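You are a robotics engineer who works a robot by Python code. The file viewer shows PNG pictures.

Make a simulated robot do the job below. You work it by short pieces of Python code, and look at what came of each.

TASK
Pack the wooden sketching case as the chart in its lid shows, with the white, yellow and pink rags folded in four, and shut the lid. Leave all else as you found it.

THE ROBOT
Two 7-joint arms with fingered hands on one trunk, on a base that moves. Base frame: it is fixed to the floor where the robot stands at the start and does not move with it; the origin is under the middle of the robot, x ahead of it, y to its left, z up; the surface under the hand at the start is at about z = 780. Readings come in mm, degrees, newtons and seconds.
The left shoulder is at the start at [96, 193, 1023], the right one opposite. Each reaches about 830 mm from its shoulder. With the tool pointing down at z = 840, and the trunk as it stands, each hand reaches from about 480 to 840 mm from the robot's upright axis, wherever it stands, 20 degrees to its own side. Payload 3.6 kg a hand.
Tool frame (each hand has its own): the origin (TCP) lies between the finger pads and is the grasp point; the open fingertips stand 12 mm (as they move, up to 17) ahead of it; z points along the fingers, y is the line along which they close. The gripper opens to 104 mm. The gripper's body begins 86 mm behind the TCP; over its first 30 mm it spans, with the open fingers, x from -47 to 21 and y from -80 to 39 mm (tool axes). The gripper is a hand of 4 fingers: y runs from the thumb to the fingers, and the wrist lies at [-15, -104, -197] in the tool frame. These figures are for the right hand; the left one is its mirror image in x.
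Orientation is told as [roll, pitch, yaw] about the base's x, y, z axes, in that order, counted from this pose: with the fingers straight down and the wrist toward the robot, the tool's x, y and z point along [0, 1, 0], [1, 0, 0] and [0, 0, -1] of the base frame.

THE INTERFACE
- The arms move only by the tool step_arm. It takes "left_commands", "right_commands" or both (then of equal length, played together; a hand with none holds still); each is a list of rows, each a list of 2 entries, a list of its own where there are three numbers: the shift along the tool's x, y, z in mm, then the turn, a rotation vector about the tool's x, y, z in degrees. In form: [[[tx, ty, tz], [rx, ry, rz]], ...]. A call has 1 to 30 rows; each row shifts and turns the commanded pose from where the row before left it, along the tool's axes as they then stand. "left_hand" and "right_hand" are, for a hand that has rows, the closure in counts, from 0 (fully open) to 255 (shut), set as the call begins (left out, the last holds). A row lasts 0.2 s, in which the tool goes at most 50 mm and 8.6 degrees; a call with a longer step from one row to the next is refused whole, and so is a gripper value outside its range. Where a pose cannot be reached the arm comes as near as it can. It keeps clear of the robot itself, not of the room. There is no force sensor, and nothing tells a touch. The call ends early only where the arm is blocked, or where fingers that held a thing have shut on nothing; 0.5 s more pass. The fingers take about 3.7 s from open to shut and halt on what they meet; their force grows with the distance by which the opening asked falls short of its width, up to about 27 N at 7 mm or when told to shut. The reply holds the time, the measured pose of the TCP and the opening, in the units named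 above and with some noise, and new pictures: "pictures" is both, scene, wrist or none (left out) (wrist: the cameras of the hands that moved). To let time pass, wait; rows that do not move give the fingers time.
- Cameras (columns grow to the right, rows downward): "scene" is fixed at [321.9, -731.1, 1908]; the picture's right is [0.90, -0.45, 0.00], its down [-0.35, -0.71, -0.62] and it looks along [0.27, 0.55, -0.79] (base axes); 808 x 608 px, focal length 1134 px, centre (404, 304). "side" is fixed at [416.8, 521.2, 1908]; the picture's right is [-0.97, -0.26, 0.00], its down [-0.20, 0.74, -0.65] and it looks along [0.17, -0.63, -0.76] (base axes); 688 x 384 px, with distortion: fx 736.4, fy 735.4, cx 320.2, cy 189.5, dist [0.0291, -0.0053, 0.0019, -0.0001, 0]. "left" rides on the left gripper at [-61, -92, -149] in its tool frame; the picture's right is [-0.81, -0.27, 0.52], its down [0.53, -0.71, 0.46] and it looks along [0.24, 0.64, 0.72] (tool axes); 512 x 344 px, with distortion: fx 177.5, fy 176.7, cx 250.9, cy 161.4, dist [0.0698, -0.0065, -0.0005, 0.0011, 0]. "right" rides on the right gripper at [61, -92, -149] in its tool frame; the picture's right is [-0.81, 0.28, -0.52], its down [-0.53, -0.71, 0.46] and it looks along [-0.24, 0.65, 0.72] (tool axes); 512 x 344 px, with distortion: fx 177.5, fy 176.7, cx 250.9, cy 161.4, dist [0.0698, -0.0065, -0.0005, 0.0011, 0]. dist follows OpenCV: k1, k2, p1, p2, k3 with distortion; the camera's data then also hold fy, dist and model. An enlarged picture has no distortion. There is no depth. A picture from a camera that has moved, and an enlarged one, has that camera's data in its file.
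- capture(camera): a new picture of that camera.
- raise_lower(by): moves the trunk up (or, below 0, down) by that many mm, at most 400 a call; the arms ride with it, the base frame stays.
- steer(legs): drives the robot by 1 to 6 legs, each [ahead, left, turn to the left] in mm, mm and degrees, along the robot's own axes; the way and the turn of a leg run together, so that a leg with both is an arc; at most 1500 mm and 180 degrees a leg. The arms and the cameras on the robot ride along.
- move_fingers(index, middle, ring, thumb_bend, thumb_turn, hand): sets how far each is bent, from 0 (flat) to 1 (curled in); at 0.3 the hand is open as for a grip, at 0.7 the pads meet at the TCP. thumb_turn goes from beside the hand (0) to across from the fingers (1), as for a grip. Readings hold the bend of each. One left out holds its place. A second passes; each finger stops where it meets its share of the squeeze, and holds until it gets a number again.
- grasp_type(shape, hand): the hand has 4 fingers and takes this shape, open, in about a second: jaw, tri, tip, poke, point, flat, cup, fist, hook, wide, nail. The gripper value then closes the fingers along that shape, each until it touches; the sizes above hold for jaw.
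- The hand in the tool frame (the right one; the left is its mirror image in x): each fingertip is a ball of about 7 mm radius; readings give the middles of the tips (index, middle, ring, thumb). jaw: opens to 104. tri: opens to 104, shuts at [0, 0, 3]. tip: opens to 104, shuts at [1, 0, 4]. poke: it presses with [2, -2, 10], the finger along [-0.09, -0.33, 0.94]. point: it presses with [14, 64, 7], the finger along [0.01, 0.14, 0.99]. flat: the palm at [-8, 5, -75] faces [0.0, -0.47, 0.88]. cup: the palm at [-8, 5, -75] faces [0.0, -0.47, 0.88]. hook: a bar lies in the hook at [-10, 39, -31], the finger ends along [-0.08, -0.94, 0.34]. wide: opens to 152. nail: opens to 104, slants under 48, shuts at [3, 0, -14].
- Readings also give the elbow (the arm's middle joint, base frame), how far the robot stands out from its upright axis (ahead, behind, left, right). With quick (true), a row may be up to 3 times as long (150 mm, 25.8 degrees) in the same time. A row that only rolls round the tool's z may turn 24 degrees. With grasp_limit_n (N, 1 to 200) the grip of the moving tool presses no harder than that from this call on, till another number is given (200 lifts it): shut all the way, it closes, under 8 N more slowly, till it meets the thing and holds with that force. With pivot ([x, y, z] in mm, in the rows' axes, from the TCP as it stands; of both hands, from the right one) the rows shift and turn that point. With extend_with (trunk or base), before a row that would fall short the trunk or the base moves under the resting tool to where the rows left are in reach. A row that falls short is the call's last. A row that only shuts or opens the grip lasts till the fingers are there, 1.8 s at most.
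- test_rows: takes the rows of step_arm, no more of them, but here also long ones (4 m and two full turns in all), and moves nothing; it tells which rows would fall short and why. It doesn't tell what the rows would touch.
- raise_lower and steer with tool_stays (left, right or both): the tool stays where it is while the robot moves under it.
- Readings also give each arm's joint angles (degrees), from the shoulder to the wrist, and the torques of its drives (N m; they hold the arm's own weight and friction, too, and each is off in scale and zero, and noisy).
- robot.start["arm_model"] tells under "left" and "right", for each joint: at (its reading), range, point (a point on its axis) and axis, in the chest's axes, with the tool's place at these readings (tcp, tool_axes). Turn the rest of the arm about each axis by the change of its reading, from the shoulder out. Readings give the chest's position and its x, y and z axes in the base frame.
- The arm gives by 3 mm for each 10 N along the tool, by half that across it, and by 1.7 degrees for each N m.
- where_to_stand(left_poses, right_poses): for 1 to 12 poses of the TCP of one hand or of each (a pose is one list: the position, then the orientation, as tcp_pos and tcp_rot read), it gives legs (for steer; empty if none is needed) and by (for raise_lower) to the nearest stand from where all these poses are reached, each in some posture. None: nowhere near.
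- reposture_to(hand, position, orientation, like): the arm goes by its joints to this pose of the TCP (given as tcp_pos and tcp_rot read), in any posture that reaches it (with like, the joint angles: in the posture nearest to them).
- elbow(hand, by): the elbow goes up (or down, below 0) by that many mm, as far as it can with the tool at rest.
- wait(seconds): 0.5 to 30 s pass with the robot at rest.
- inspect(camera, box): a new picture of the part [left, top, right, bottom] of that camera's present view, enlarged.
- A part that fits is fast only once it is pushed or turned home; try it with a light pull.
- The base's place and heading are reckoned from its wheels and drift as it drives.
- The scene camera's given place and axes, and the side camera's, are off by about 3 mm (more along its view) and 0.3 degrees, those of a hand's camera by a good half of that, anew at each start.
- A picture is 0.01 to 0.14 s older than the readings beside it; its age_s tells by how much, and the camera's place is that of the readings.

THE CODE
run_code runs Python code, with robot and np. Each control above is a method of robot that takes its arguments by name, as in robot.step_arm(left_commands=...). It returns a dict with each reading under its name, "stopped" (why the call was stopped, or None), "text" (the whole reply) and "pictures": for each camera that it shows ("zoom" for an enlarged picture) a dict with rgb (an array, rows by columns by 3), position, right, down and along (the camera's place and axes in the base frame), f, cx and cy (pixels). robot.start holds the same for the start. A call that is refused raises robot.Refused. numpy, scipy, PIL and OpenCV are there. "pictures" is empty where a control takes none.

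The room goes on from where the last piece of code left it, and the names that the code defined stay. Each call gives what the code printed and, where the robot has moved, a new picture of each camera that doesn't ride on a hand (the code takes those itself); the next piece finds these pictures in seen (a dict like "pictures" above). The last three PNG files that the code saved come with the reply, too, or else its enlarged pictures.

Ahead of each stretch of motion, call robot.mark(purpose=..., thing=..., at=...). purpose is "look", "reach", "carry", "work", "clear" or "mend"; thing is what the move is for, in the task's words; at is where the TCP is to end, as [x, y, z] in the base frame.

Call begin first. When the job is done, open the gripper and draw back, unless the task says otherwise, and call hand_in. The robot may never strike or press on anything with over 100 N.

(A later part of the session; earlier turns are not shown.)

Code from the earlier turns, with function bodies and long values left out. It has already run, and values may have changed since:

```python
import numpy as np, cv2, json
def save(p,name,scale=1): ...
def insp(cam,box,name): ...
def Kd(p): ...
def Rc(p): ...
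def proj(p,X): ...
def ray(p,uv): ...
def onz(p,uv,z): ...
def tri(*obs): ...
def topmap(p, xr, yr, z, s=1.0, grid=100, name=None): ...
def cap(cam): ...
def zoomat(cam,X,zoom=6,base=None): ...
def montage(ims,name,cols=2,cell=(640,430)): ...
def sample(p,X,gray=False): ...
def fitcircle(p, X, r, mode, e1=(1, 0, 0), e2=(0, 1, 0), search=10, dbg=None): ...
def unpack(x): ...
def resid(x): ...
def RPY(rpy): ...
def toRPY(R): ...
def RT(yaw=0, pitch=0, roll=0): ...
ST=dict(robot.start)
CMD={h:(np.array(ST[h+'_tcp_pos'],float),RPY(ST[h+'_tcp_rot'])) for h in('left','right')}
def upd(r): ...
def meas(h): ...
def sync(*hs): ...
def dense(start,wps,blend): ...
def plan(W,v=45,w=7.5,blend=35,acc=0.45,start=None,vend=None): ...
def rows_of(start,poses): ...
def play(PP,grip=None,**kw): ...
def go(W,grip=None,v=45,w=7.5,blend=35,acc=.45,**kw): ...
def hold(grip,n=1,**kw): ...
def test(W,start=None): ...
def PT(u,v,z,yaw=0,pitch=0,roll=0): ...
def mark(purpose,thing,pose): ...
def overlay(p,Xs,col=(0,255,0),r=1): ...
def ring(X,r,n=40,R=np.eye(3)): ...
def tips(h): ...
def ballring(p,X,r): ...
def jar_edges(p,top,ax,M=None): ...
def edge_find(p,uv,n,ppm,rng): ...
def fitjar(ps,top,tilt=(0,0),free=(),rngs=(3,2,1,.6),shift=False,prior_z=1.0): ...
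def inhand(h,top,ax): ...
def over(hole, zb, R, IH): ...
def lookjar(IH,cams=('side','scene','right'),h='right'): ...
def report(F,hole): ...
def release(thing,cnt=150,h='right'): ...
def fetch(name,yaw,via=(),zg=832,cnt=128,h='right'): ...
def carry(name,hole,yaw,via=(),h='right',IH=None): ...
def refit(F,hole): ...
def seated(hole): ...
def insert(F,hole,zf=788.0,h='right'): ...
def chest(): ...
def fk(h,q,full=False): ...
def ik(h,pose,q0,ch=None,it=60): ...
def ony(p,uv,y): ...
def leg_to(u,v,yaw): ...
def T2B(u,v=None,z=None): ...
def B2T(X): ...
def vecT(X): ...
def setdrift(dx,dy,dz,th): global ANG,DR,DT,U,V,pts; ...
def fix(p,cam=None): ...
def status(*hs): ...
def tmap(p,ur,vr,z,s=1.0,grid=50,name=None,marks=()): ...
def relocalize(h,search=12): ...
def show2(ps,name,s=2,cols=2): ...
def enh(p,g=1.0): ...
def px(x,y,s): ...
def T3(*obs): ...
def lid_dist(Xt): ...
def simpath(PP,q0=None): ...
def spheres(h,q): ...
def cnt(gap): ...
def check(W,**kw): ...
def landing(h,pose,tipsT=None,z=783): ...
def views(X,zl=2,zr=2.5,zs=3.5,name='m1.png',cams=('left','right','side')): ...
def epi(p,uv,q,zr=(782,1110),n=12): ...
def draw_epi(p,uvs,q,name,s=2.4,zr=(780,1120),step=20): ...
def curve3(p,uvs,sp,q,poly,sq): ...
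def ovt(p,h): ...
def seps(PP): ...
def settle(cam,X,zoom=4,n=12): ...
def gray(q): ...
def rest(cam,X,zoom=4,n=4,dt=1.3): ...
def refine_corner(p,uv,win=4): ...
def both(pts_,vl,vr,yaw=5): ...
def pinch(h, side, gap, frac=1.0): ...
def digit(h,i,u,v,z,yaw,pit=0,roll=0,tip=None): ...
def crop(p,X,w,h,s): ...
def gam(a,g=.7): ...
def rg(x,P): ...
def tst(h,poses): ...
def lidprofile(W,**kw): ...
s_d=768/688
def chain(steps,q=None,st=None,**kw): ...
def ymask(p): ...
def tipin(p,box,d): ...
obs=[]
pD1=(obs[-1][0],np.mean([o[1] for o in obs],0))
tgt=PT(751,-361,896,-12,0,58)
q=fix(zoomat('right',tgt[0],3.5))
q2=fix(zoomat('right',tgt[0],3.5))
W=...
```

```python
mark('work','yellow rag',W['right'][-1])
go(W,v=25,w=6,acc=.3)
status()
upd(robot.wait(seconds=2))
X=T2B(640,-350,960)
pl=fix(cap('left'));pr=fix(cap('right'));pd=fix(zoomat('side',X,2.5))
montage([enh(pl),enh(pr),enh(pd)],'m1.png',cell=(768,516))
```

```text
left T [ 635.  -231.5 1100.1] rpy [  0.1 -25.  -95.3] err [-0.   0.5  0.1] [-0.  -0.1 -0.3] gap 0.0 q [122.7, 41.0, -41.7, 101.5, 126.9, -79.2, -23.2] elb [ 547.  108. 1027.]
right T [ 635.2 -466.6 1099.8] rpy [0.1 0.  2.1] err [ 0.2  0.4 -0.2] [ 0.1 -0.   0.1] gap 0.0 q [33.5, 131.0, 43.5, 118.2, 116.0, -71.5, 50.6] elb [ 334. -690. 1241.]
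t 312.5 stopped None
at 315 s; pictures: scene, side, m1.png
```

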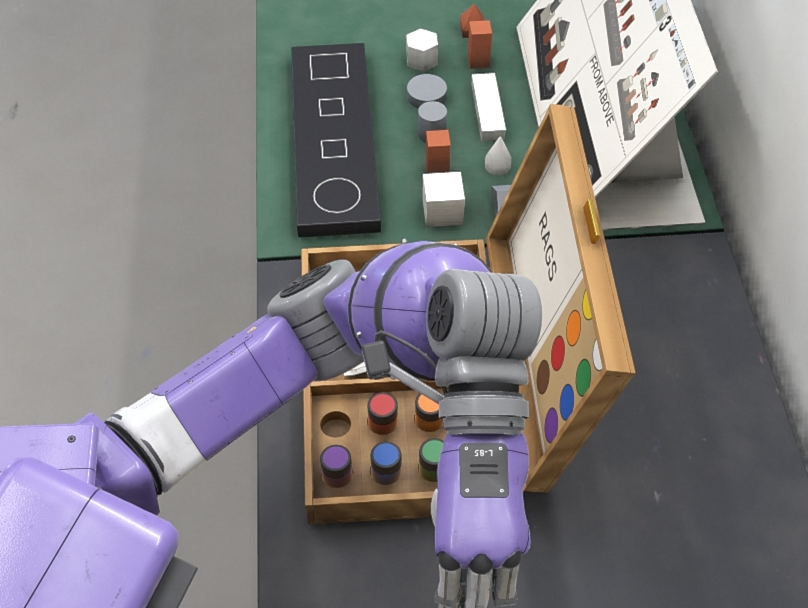

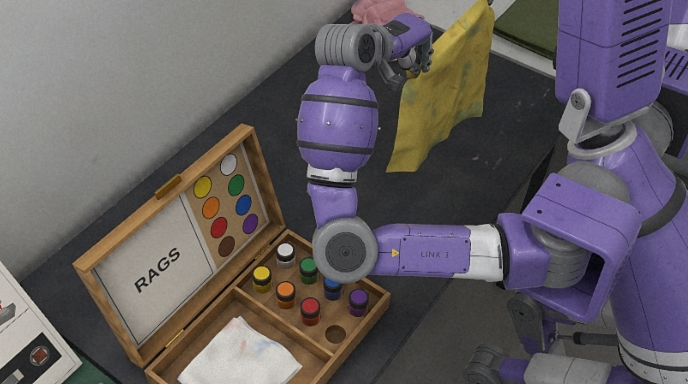

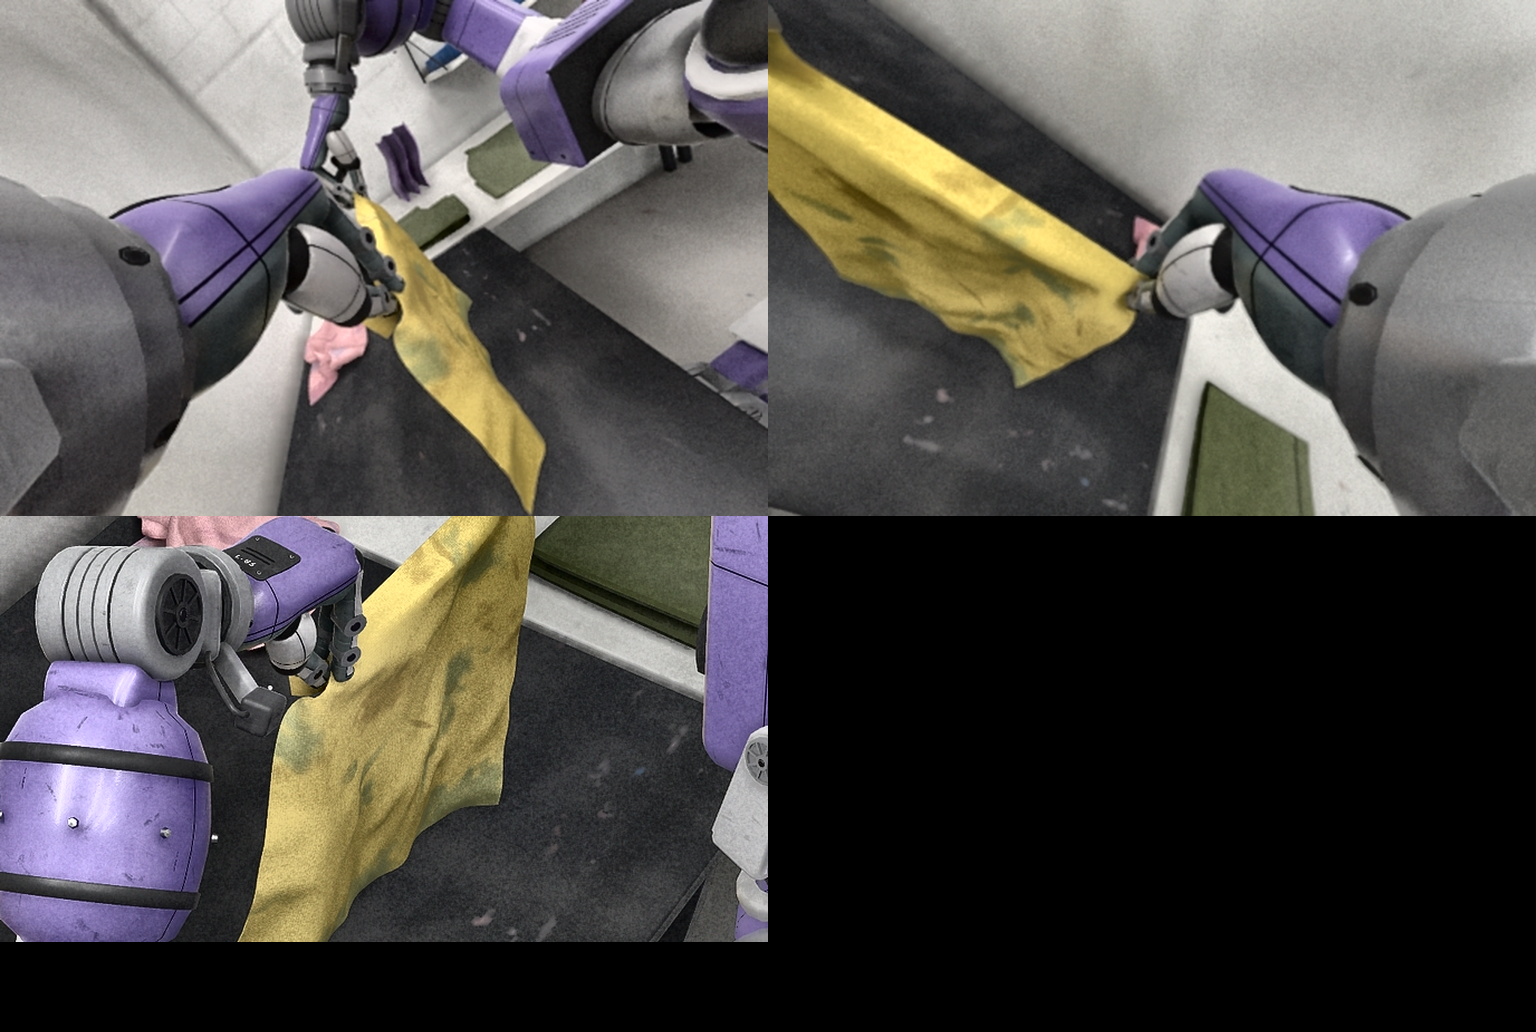

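```python
upd(robot.wait(seconds=1.5))
pd=fix(zoomat('side',T2B(640,-330,900),3));pr=fix(zoomat('right',T2B(640,-340,850),2.2));pl=fix(zoomat('left',T2B(640,-300,850),1.5));pl2=fix(zoomat('left',T2B(640,-232,1085),3.5))
montage([pd,pr,pl,enh(pl2)],'m1.png',cell=(768,516))
print(B2T(np.array(pl['position'])).round(),B2T(np.array(pr['position'])).round())
```

```text
[ 588.  -79. 1196.] [ 542. -408. 1249.]
at 316 s; pictures: scene, side, m1.png
```

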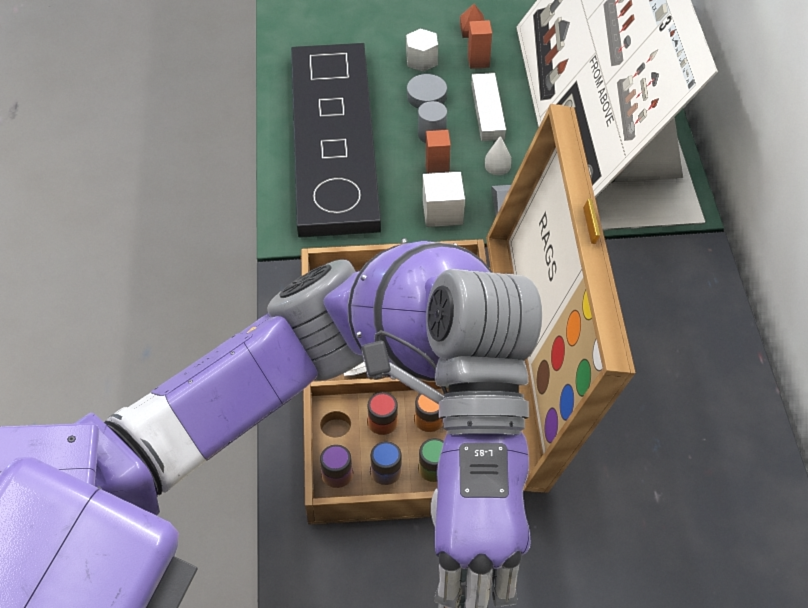

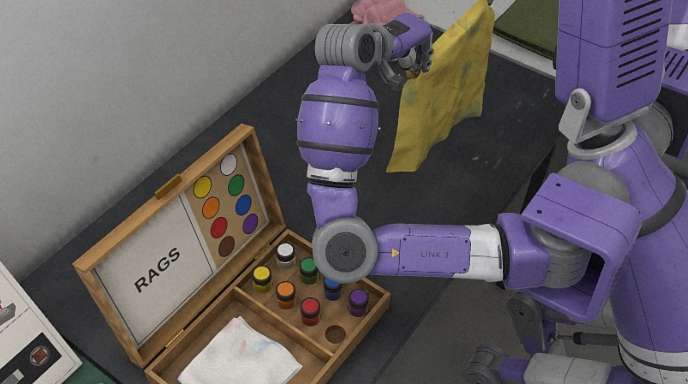

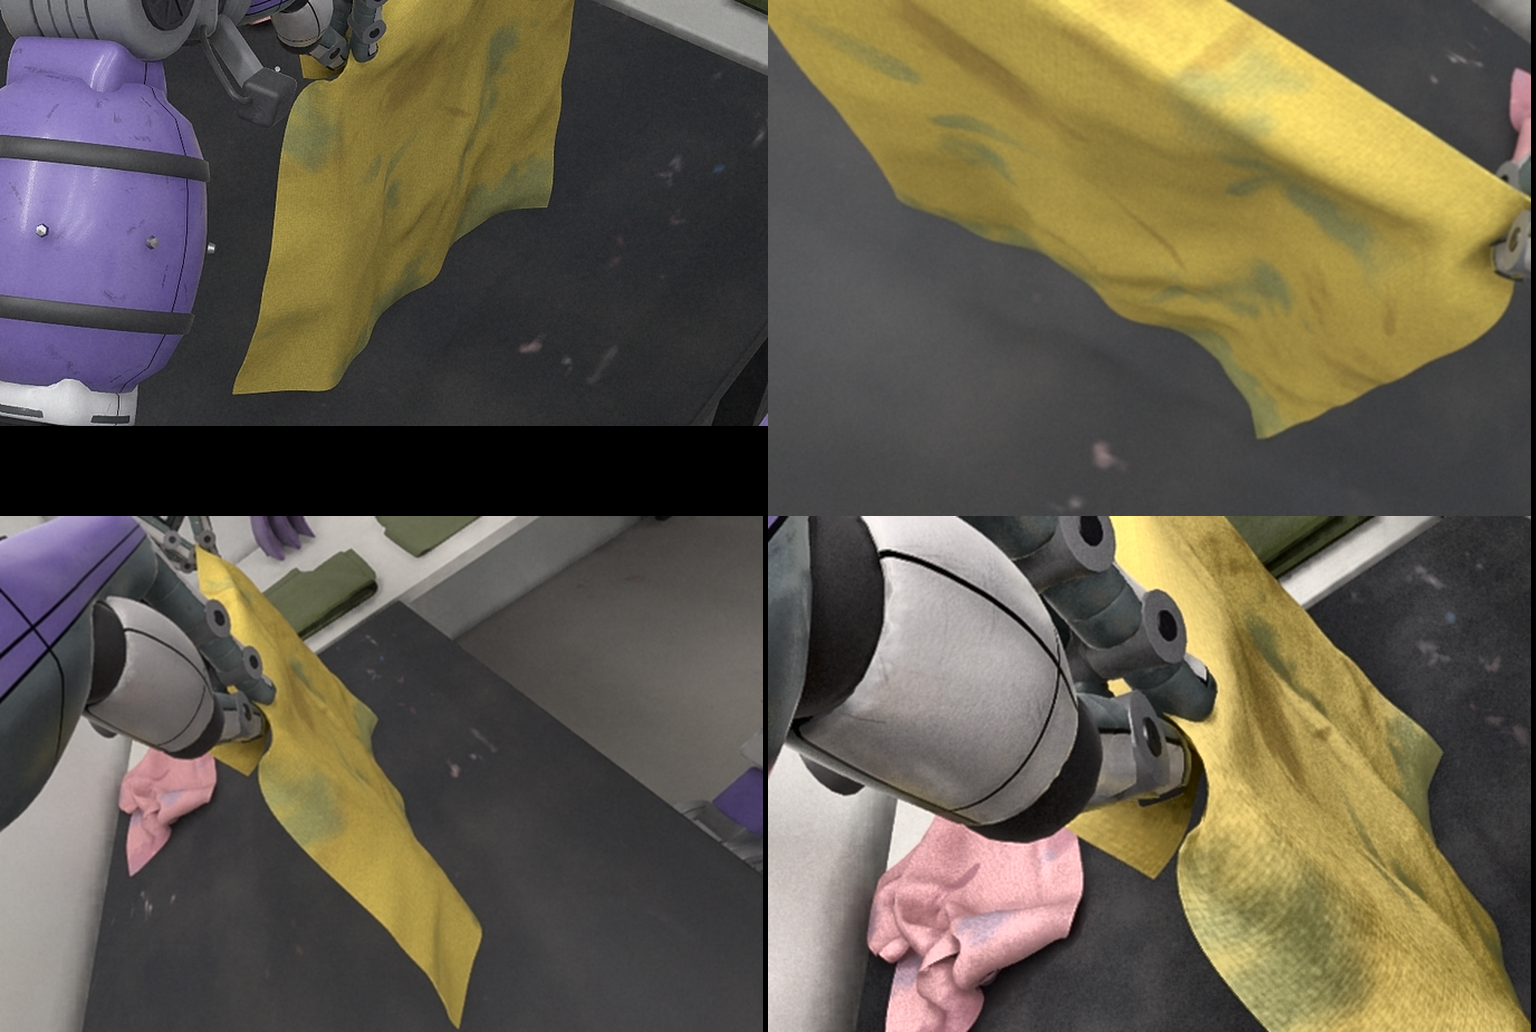

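```python
print('B');Bq=T3((pd,px(233,394,s_d)),(pl,px(459,1029-516,1.5)))
print('C');Cq=T3((pd,px(548,207,s_d)),(pr,px(1257-768,438,1.5)),(pl2,px(1443-768,752-516,1.5)))
print('knee');T3((pd,px(335,388,s_d)),(pl,px(482,932-516,1.5)))
print('A');T3((pd,px(303,77,s_d)),(pl2,px(1157-768,880-516,1.5)))
print(np.linalg.norm(Bq-Cq))
vl,vr=-232,-467
def LR(lst): return {'left':[PT(u+du,vl,z,-95,pl_,rl) for u,z,pl_,rl,pr_,du in lst],'right':[PT(u,vr,z,2,pr_,0) for u,z,pl_,rl,pr_,du in lst]}
out=LR([(845,1092,-25,20,-12,0)]);lay=LR([(790,1035,-25,10,0,0),(715,970,-22,0,0,0),(655,925,-20,0,0,0)]);fold=LR([(715,910,-15,0,0,0),(800,855,-10,10,-10,0),(845,803,-3,15,-15,0)])
chain([('out',out),('lay',lay),('fold',fold)]);
```

```text
B
[ 659.8 -199.1  843.3] [1.0, 1.0]
C
[ 593.1 -454.4  837.9] [1.7, 0.4, 1.7]
knee
[ 616.3 -237.5  843.3] [0.9, 0.9]
A
[ 649.5 -217.8 1076.1] [0.7, 0.7]
263.99412752299975
out {'ik': 0, 'lid': 55, 'arms': 173, 'wall': 183, 'q': {'left': array([128.,  25., -46.,  61., 111., -79., -57.]), 'right': array([  7., 145.,  43.,  89., 104., -50.,  44.])}, 'elb': {'left': array([ 589.,   32., 1050.]), 'right': array([ 451., -630., 1245.])}}
lay {'ik': 0, 'lid': 33, 'arms': 169, 'wall': 189, 'q': {'left': array([102.,  46., -48., 111., 115., -71., -36.]), 'right': array([ 21., 130.,  27., 138.,  83., -51.,  76.])}, 'elb': {'left': array([516., 128., 944.]), 'right': array([ 381., -699., 1220.])}}
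fold {'ik': 0, 'lid': 10, 'arms': 155, 'wall': 185, 'q': {'left': array([107.,  27., -60.,  71.,  93., -70., -64.]), 'right': array([-23., 139.,  37., 109.,  34., -40., 103.])}, 'elb': {'left': array([576.,  35., 939.]), 'right': array([ 526., -658., 1129.])}}
at 316 s; pictures: none, as the robot has not moved
```

```python
vl,vr=-258,-491
W=LR([(885,1075,-25,25,-18,0),(850,1038,-25,18,-15,0),(790,1018,-25,10,-12,0),(715,975,-22,0,-8,0),(655,918,-20,0,0,0)])
fold=LR([(712,905,-15,0,0,0),(790,850,-10,10,8,0),(826,803,-3,12,12,0)])
s,t=check(W,v=28,blend=25,acc=.25);seps(plan(W,v=28,blend=25,acc=.25))
chain([('lay',W),('fold',fold)])
assert s['ik']<2 and s['lid']>20 and 'short' not in t
mark('work','yellow rag',W['left'][-1])
go(W,v=28,blend=25,acc=.25)
status()
pd=fix(zoomat('side',T2B(760,-370,800),3));pr=fix(zoomat('right',T2B(780,-380,790),1.6));pl=fix(zoomat('left',T2B(780,-340,790),1.3))
montage([pd,pr,pl,tmap(pd,(620,920),(-560,-160),783,s=1.7)],'m1.png',cell=(768,516))
```

```text
{'ik': 0, 'lid': 25, 'arms': 168, 'wall': 157, 'q': {'left': array([103.,  43., -50., 111., 112., -69., -34.]), 'right': array([ 23., 124.,  24., 138.,  81., -53.,  71.])}, 'elb': {'left': array([528., 114., 941.]), 'right': array([ 370., -720., 1196.])}} every row is in reach
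separation [235 235 235 235 234 234 234 234 233 233 233 233 233 233 233 233 233 233
 233 233 233 233 233]
lay {'ik': 0, 'lid': 25, 'arms': 168, 'wall': 163, 'q': {'left': array([102.,  43., -50., 111., 112., -69., -34.]), 'right': array([ 23., 124.,  24., 138.,  81., -53.,  71.])}, 'elb': {'left': array([528., 113., 940.]), 'right': array([ 370., -720., 1196.])}}
fold {'ik': 0, 'lid': 28, 'arms': 138, 'wall': 179, 'q': {'left': array([107.,  25., -62.,  74.,  93., -71., -59.]), 'right': array([-21., 145.,  37.,  90., 100., -41.,  45.])}, 'elb': {'left': array([580.,  26., 939.]), 'right': array([ 537., -632., 1146.])}}
left T [ 654.7 -257.3  917.2] rpy [  0.1 -20.3 -95.1] err [-0.3  0.7 -0.8] [-0.3  0.  -0.1] gap 0.0 q [102.3, 43.1, -49.9, 111.0, 112.3, -68.8, -34.1] elb [527. 115. 939.]
right T [ 655.1 -490.9  917.5] rpy [0.1 0.  1.8] err [ 0.1  0.1 -0.5] [ 0.1 -0.  -0.2] gap 0.0 q [15.6, 117.1, 34.5, 137.9, 79.8, -61.1, 69.4] elb [ 379. -738. 1160.]
t 321.4 stopped None
at 322 s; pictures: scene, side, m1.png
```

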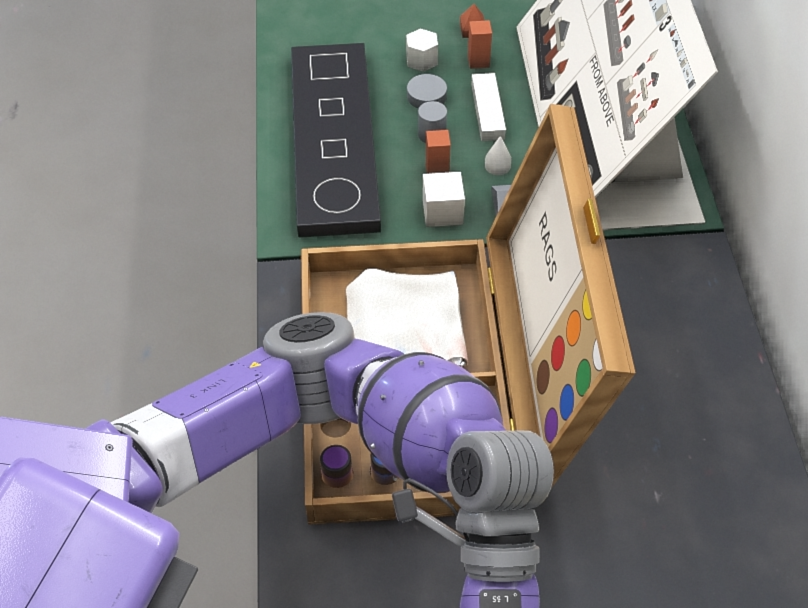

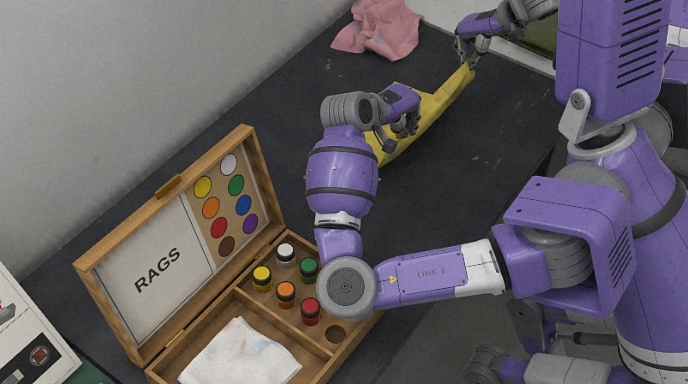

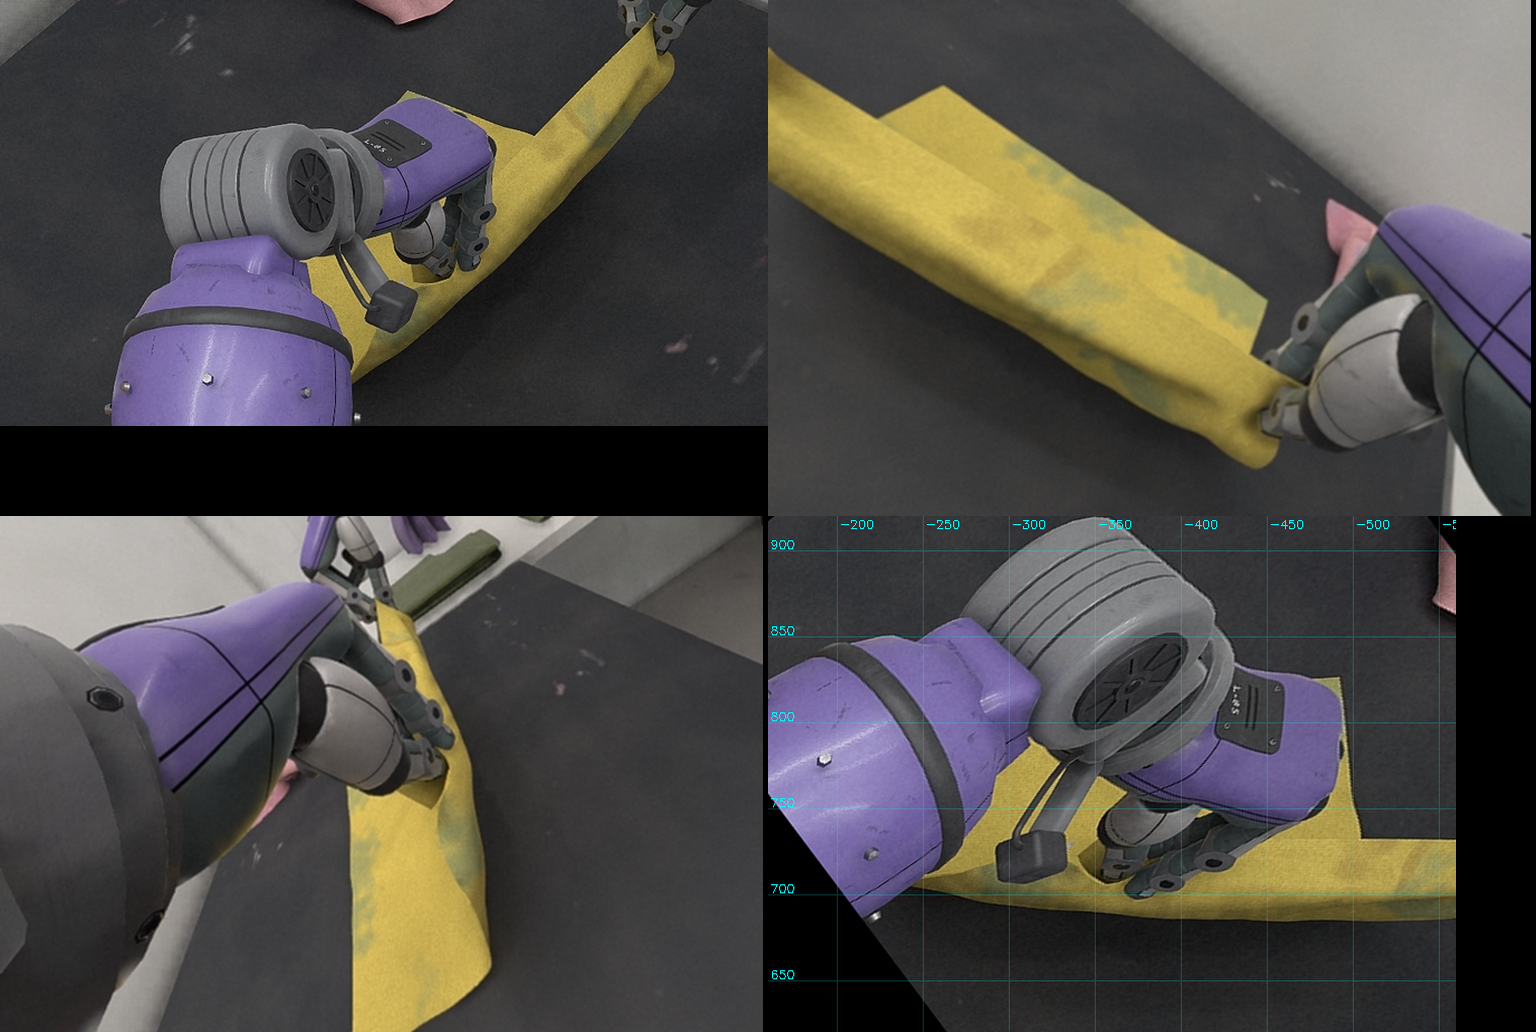

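```python
for uv in[(943,86),(1020,145),(1100,190),(1180,240),(1268,300),(880,119),(1250,350)]: print(uv,B2T(onz(pr,px(uv[0]-768,uv[1],1.5),783.5)).round(1))
a=fix(zoomat('right',T2B(660,-275,910),3));b=fix(zoomat('left',T2B(660,-480,915),6));c=fix(zoomat('side',T2B(660,-480,915),6));d=fix(zoomat('side',T2B(660,-258,905),6))
montage([a,b,c,d],'m1.png',cell=(768,516))
print('A');T3((pd,px(413,277,s_d)),(pl,px(436,809-516,1.5)))
```

```text
(943, 86) [ 815.6 -203.5  783.6]
(1020, 145) [ 810.8 -266.5  783.6]
(1100, 190) [ 819.4 -327.5  783.6]
(1180, 240) [ 824.5 -398.6  783.6]
(1268, 300) [ 825.8 -488.5  783.6]
(880, 119) [ 761.1 -207.4  783.6]
(1250, 350) [ 769.6 -494.1  783.6]
A
[ 676.  -255.8  881.6] [2.4, 2.4]
at 322 s; pictures: m1.png
```

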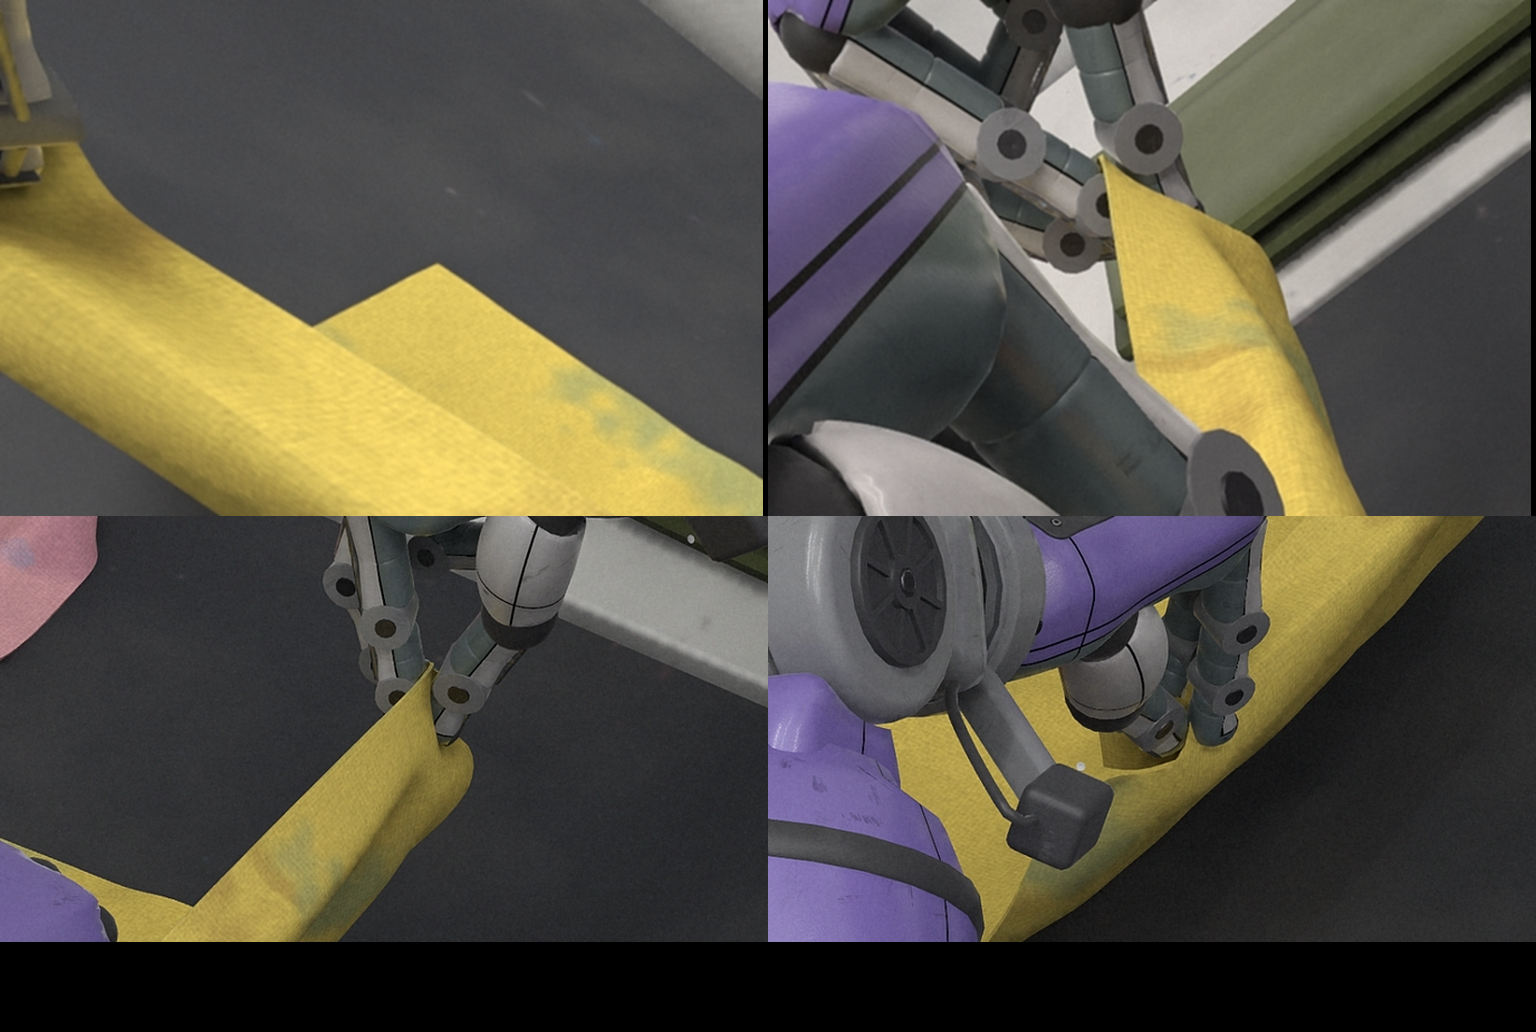

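```python
W={'left':[PT(712,-254,905,-93,-12,0),PT(765,-250,868,-90,-3,4),PT(790,-247,836,-88,4,6)],
   'right':[PT(716,-485,905,2,0),PT(772,-480,864,2,6),PT(800,-476,828,2,12)]}
s,t=check(W,v=20,blend=20,acc=.3);seps(plan(W,v=20,blend=20,acc=.3))
assert s['ik']<2 and s['lid']>15 and 'short' not in t
mark('work','yellow rag',W['left'][-1])
go(W,v=20,blend=20,acc=.3)
status()
pd=fix(zoomat('side',T2B(760,-370,800),3));pr=fix(zoomat('right',T2B(760,-380,790),1.5));pl=fix(zoomat('left',T2B(790,-240,800),2));ps=fix(zoomat('scene',T2B(760,-200,800),4))
montage([pd,pr,pl,ps],'m1.png',cell=(768,516))
```

```text
{'ik': 0, 'lid': 47, 'arms': 124, 'wall': 205, 'q': {'left': array([113.,  28., -65.,  83.,  91., -77., -39.]), 'right': array([-18., 141.,  41.,  97.,  95., -47.,  51.])}, 'elb': {'left': array([582.,  40., 967.]), 'right': array([ 521., -647., 1154.])}} every row is in reach
separation [233 233 232 232 231 231 231 230 230 230 230 229 229]
left T [ 789.9 -246.9  835.7] rpy [  5.9   4.1 -88.2] err [-0.1  0.1 -0.3] [ 0.1  0.1 -0.2] gap 0.0 q [113.1, 27.5, -65.1, 82.7, 91.2, -77.0, -39.8] elb [582.  39. 967.]
right T [ 800.3 -476.4  828.3] rpy [-0.1 11.8  2. ] err [ 0.3 -0.4  0.3] [-0.2 -0.2 -0. ] gap 0.0 q [-21.7, 138.2, 48.0, 97.4, 90.8, -51.5, 51.7] elb [ 521. -659. 1136.]
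t 324.6 stopped None
at 325 s; pictures: scene, side, m1.png
```

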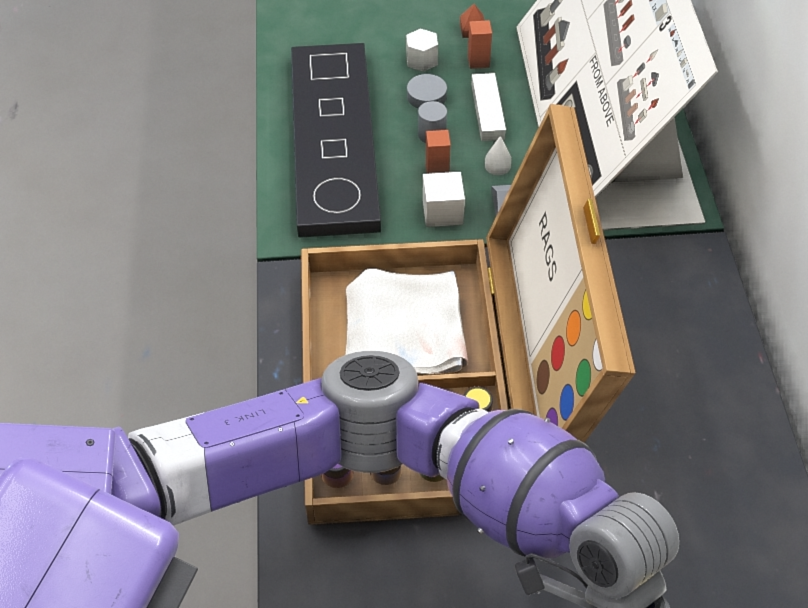

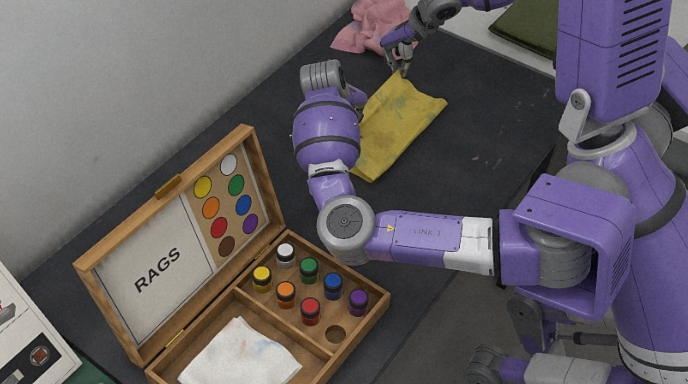

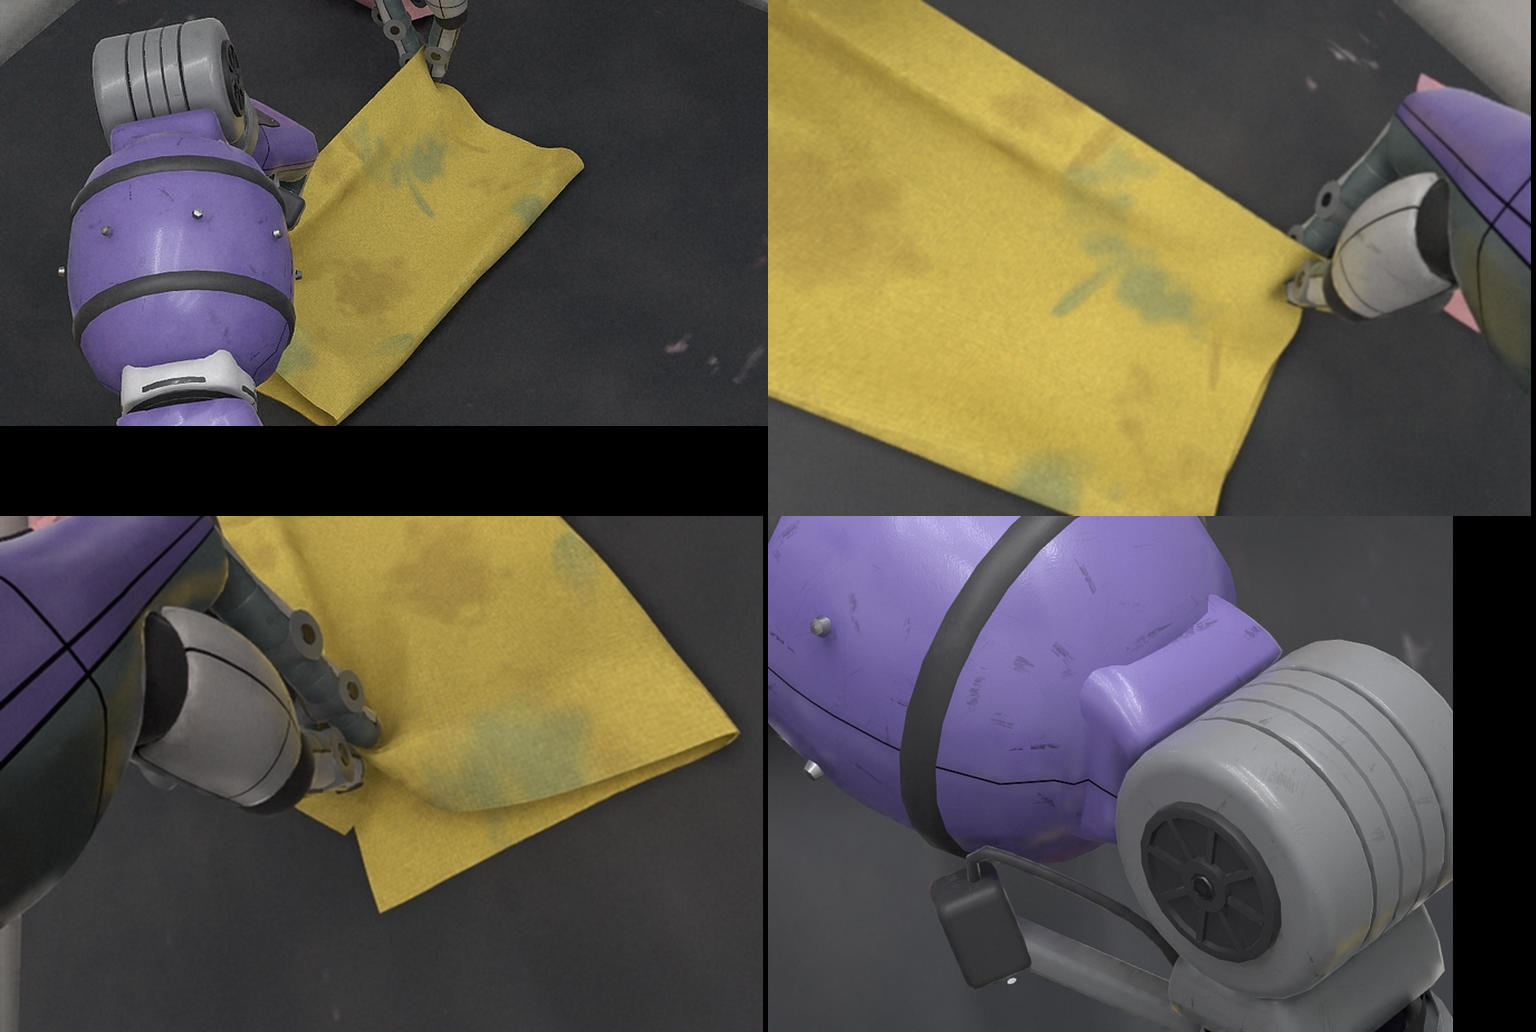

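```python
Bq=B2T(onz(pl,px(380,912-516,1.5),783.5));Cr=B2T(onz(pl,px(738,735-516,1.5),787));Cr2=B2T(onz(pd,px(584,162,s_d),788));print(Bq.round(1),Cr.round(1),Cr2.round(1))
print([B2T(onz(pl,px(347,835-516,1.5),z)).round(1) for z in(800,810,820)])
assert abs(Bq[0]-815.6)<6
W={'left':[PT(791,-248,812,-88,2,3),PT(791,-250,794.5,-88,-0.5,1)],'right':[PT(803,-476,812,2,12),PT(803,-477,801,2,12)]}
mark('work','yellow rag',W['left'][-1])
go(W,v=14,blend=5)
status('left')
a=fix(zoomat('left',T2B(790,-240,800),2.5))
# open: left fingers stay while the thumb slides outward; right opens in place
mark('clear','yellow rag',PT(791,-228,850))
g=44;n=8;p,R=CMD['left'];y=R[:,1].copy();y[2]=0;y/=np.linalg.norm(y)
play({'left':[(p-y*g/2*min(1,(i+1.2)/n),R) for i in range(n)],'right':[CMD['right']]*n},{'left':cnt(g),'right':cnt(44)})
status();print(B2T(tips('left')).round(1))
b=fix(zoomat('left',T2B(790,-240,800),2.5));c=fix(zoomat('right',T2B(800,-460,790),2.5));d=fix(zoomat('side',T2B(790,-470,790),6))
montage([a,b,c,d],'m1.png',cell=(768,516))
```

```text
[ 821.4 -204.7  783.6] [ 688.1 -204.6  787.1] [ 690.  -497.1  788.1]
[array([ 815.3, -230.6,  800.1]), array([ 809.7, -227.2,  810.1]), array([ 804. , -223.7,  820.1])]
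left T [ 791.9 -249.9  796. ] rpy [  1.4  -0.7 -88.1] err [0.9 0.1 1.5] [-0.3 -0.3 -0.1] gap 0.0 q [107.5, 26.7, -63.4, 77.4, 94.2, -74.4, -45.2] elb [577.  34. 939.]
t 326.2 stopped None
left T [ 790.2 -228.1  793.9] rpy [  1.2  -0.5 -88.1] err [-0.  -0.1 -0.6] [-0.1 -0.2 -0.1] gap 46.4 q [106.6, 29.5, -62.5, 78.6, 95.0, -75.4, -46.7] elb [570.  49. 938.]
right T [ 803.1 -477.6  801.5] rpy [-0.1 11.8  2. ] err [ 0.1 -0.6  0.5] [-0.2 -0.2 -0. ] gap 43.7 q [-24.5, 138.8, 46.7, 96.7, 88.2, -48.5, 53.4] elb [ 528. -657. 1125.]
t 328.6 stopped None
[[ 782.  -258.5  790.4]
 [ 800.4 -257.   791.1]
 [ 813.  -219.9  849. ]
 [ 789.9 -196.5  790.2]]
at 329 s; pictures: scene, side, m1.png
```

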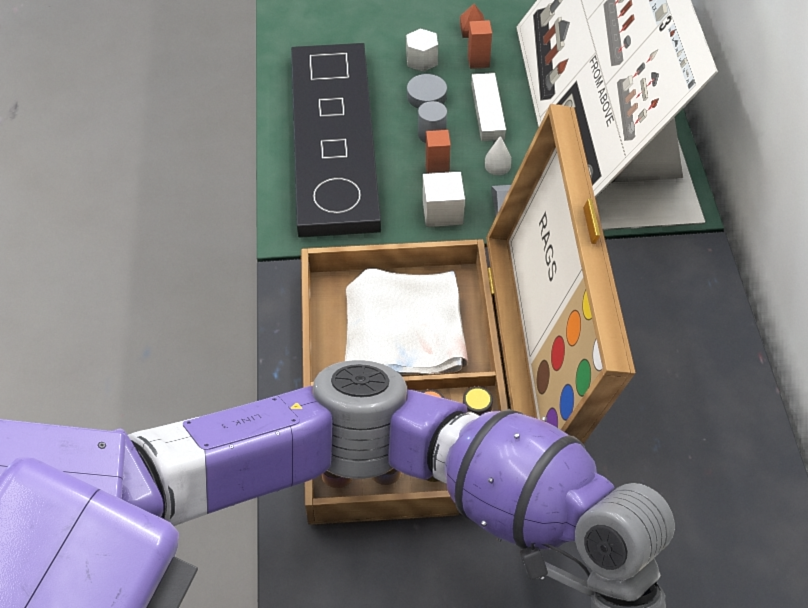

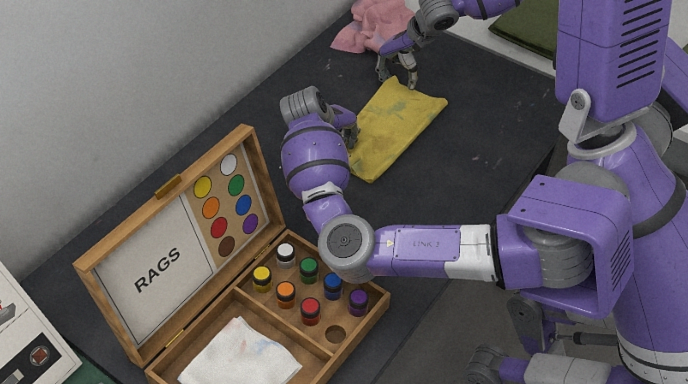

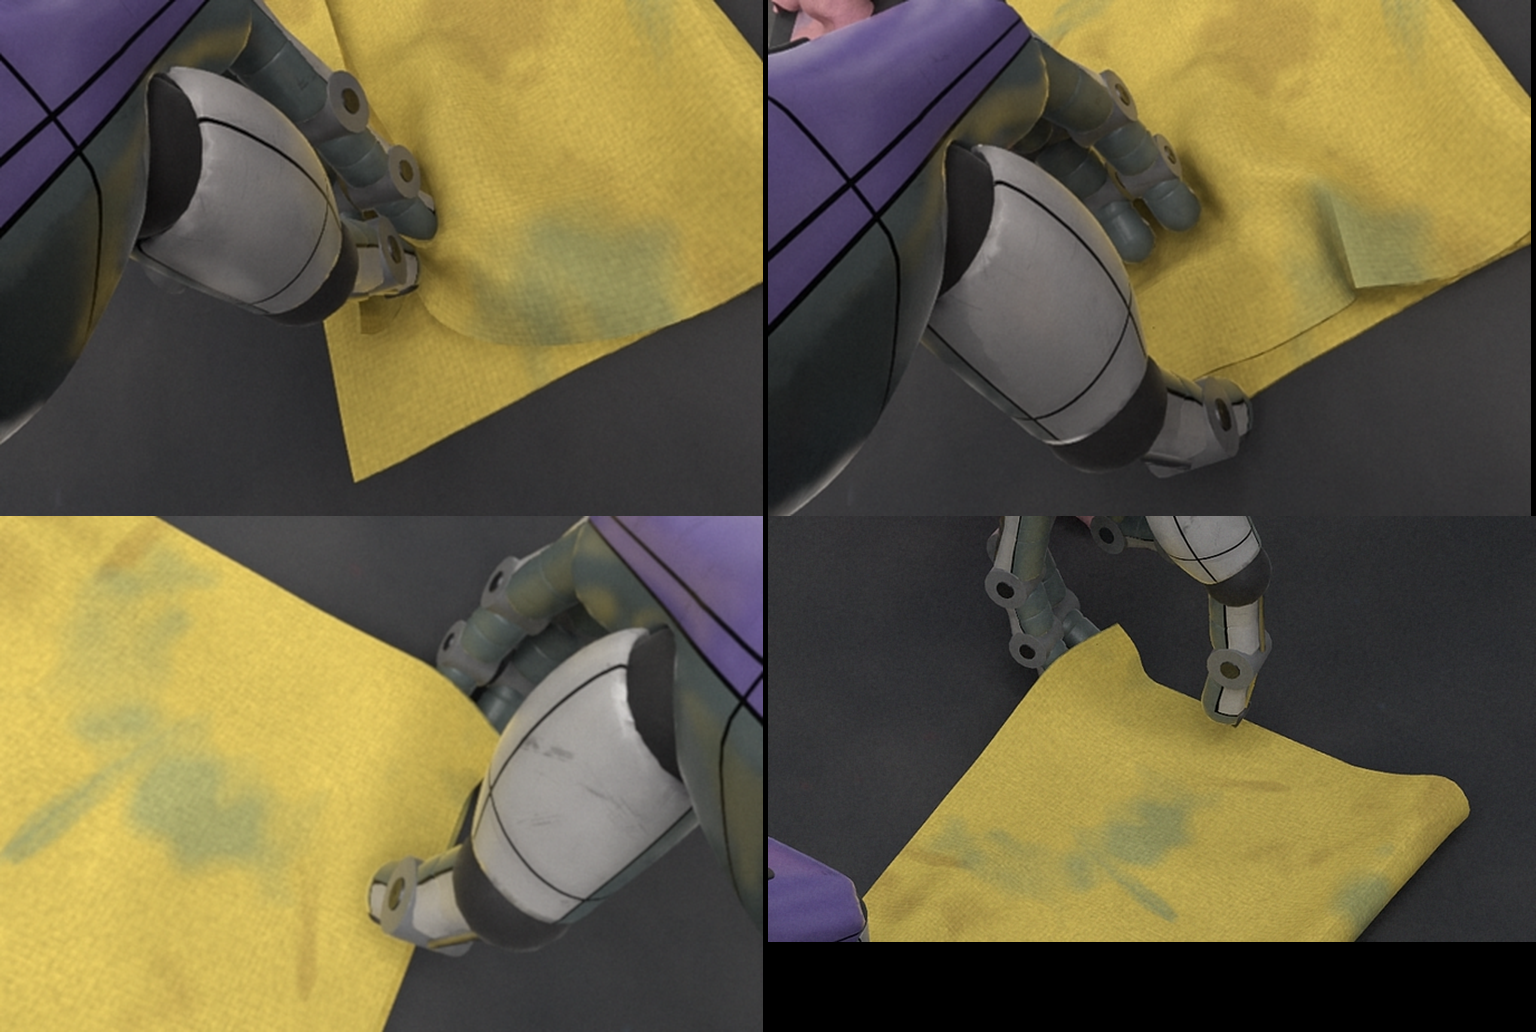

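```python
W={'left':[PT(789,-228,812,-88,-.5,1),PT(775,-230,828,-89,-.5,0),PT(758,-232,828,-90,-.5,0)],
   'right':[PT(818,-482,815,2,10),PT(810,-530,870,5,0,5),PT(770,-600,905,10,0,10)]}
s,t=check(W,v=[18,40,40],blend=[8,25,0]);assert s['ik']<2 and s['lid']>15 and 'short' not in t
mark('clear','yellow rag',W['right'][-1])
go(W,v=[18,40,40],blend=[8,25,0])
status()
pd=fix(zoomat('side',T2B(750,-350,790),3));pr=fix(zoomat('right',T2B(750,-360,790),1.6));pl=fix(zoomat('left',T2B(755,-235,790),2))
montage([pd,pr,pl,tmap(pr,(660,860),(-520,-180),785,s=2.2)],'m1.png',cell=(768,516))
tmap(pl,(670,850),(-330,-180),785,s=5,name='t.png');
```

```text
{'ik': 0, 'lid': 20, 'arms': 152, 'wall': 194, 'q': {'left': array([108.,  32., -61.,  87.,  97., -78., -41.]), 'right': array([-10., 108.,  50., 100., 102., -51.,  17.])}, 'elb': {'left': array([566.,  62., 949.]), 'right': array([ 401., -757., 1092.])}} every row is in reach
left T [ 757.8 -232.2  827. ] rpy [  0.2  -0.3 -89.9] err [-0.2 -0.2 -1. ] [ 0.1 -0.3  0.1] gap 46.4 q [109.0, 32.4, -62.4, 87.2, 97.6, -77.7, -40.6] elb [566.  64. 950.]
right T [ 769.3 -600.4  905.8] rpy [10.   0.   9.9] err [-0.7 -0.4  0.8] [-0.   0.  -0.1] gap 43.7 q [-8.8, 108.4, 49.2, 100.0, 102.2, -51.6, 17.6] elb [ 400. -757. 1092.]
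t 330.7 stopped None
at 331 s; pictures: scene, side, m1.png, t.png
```

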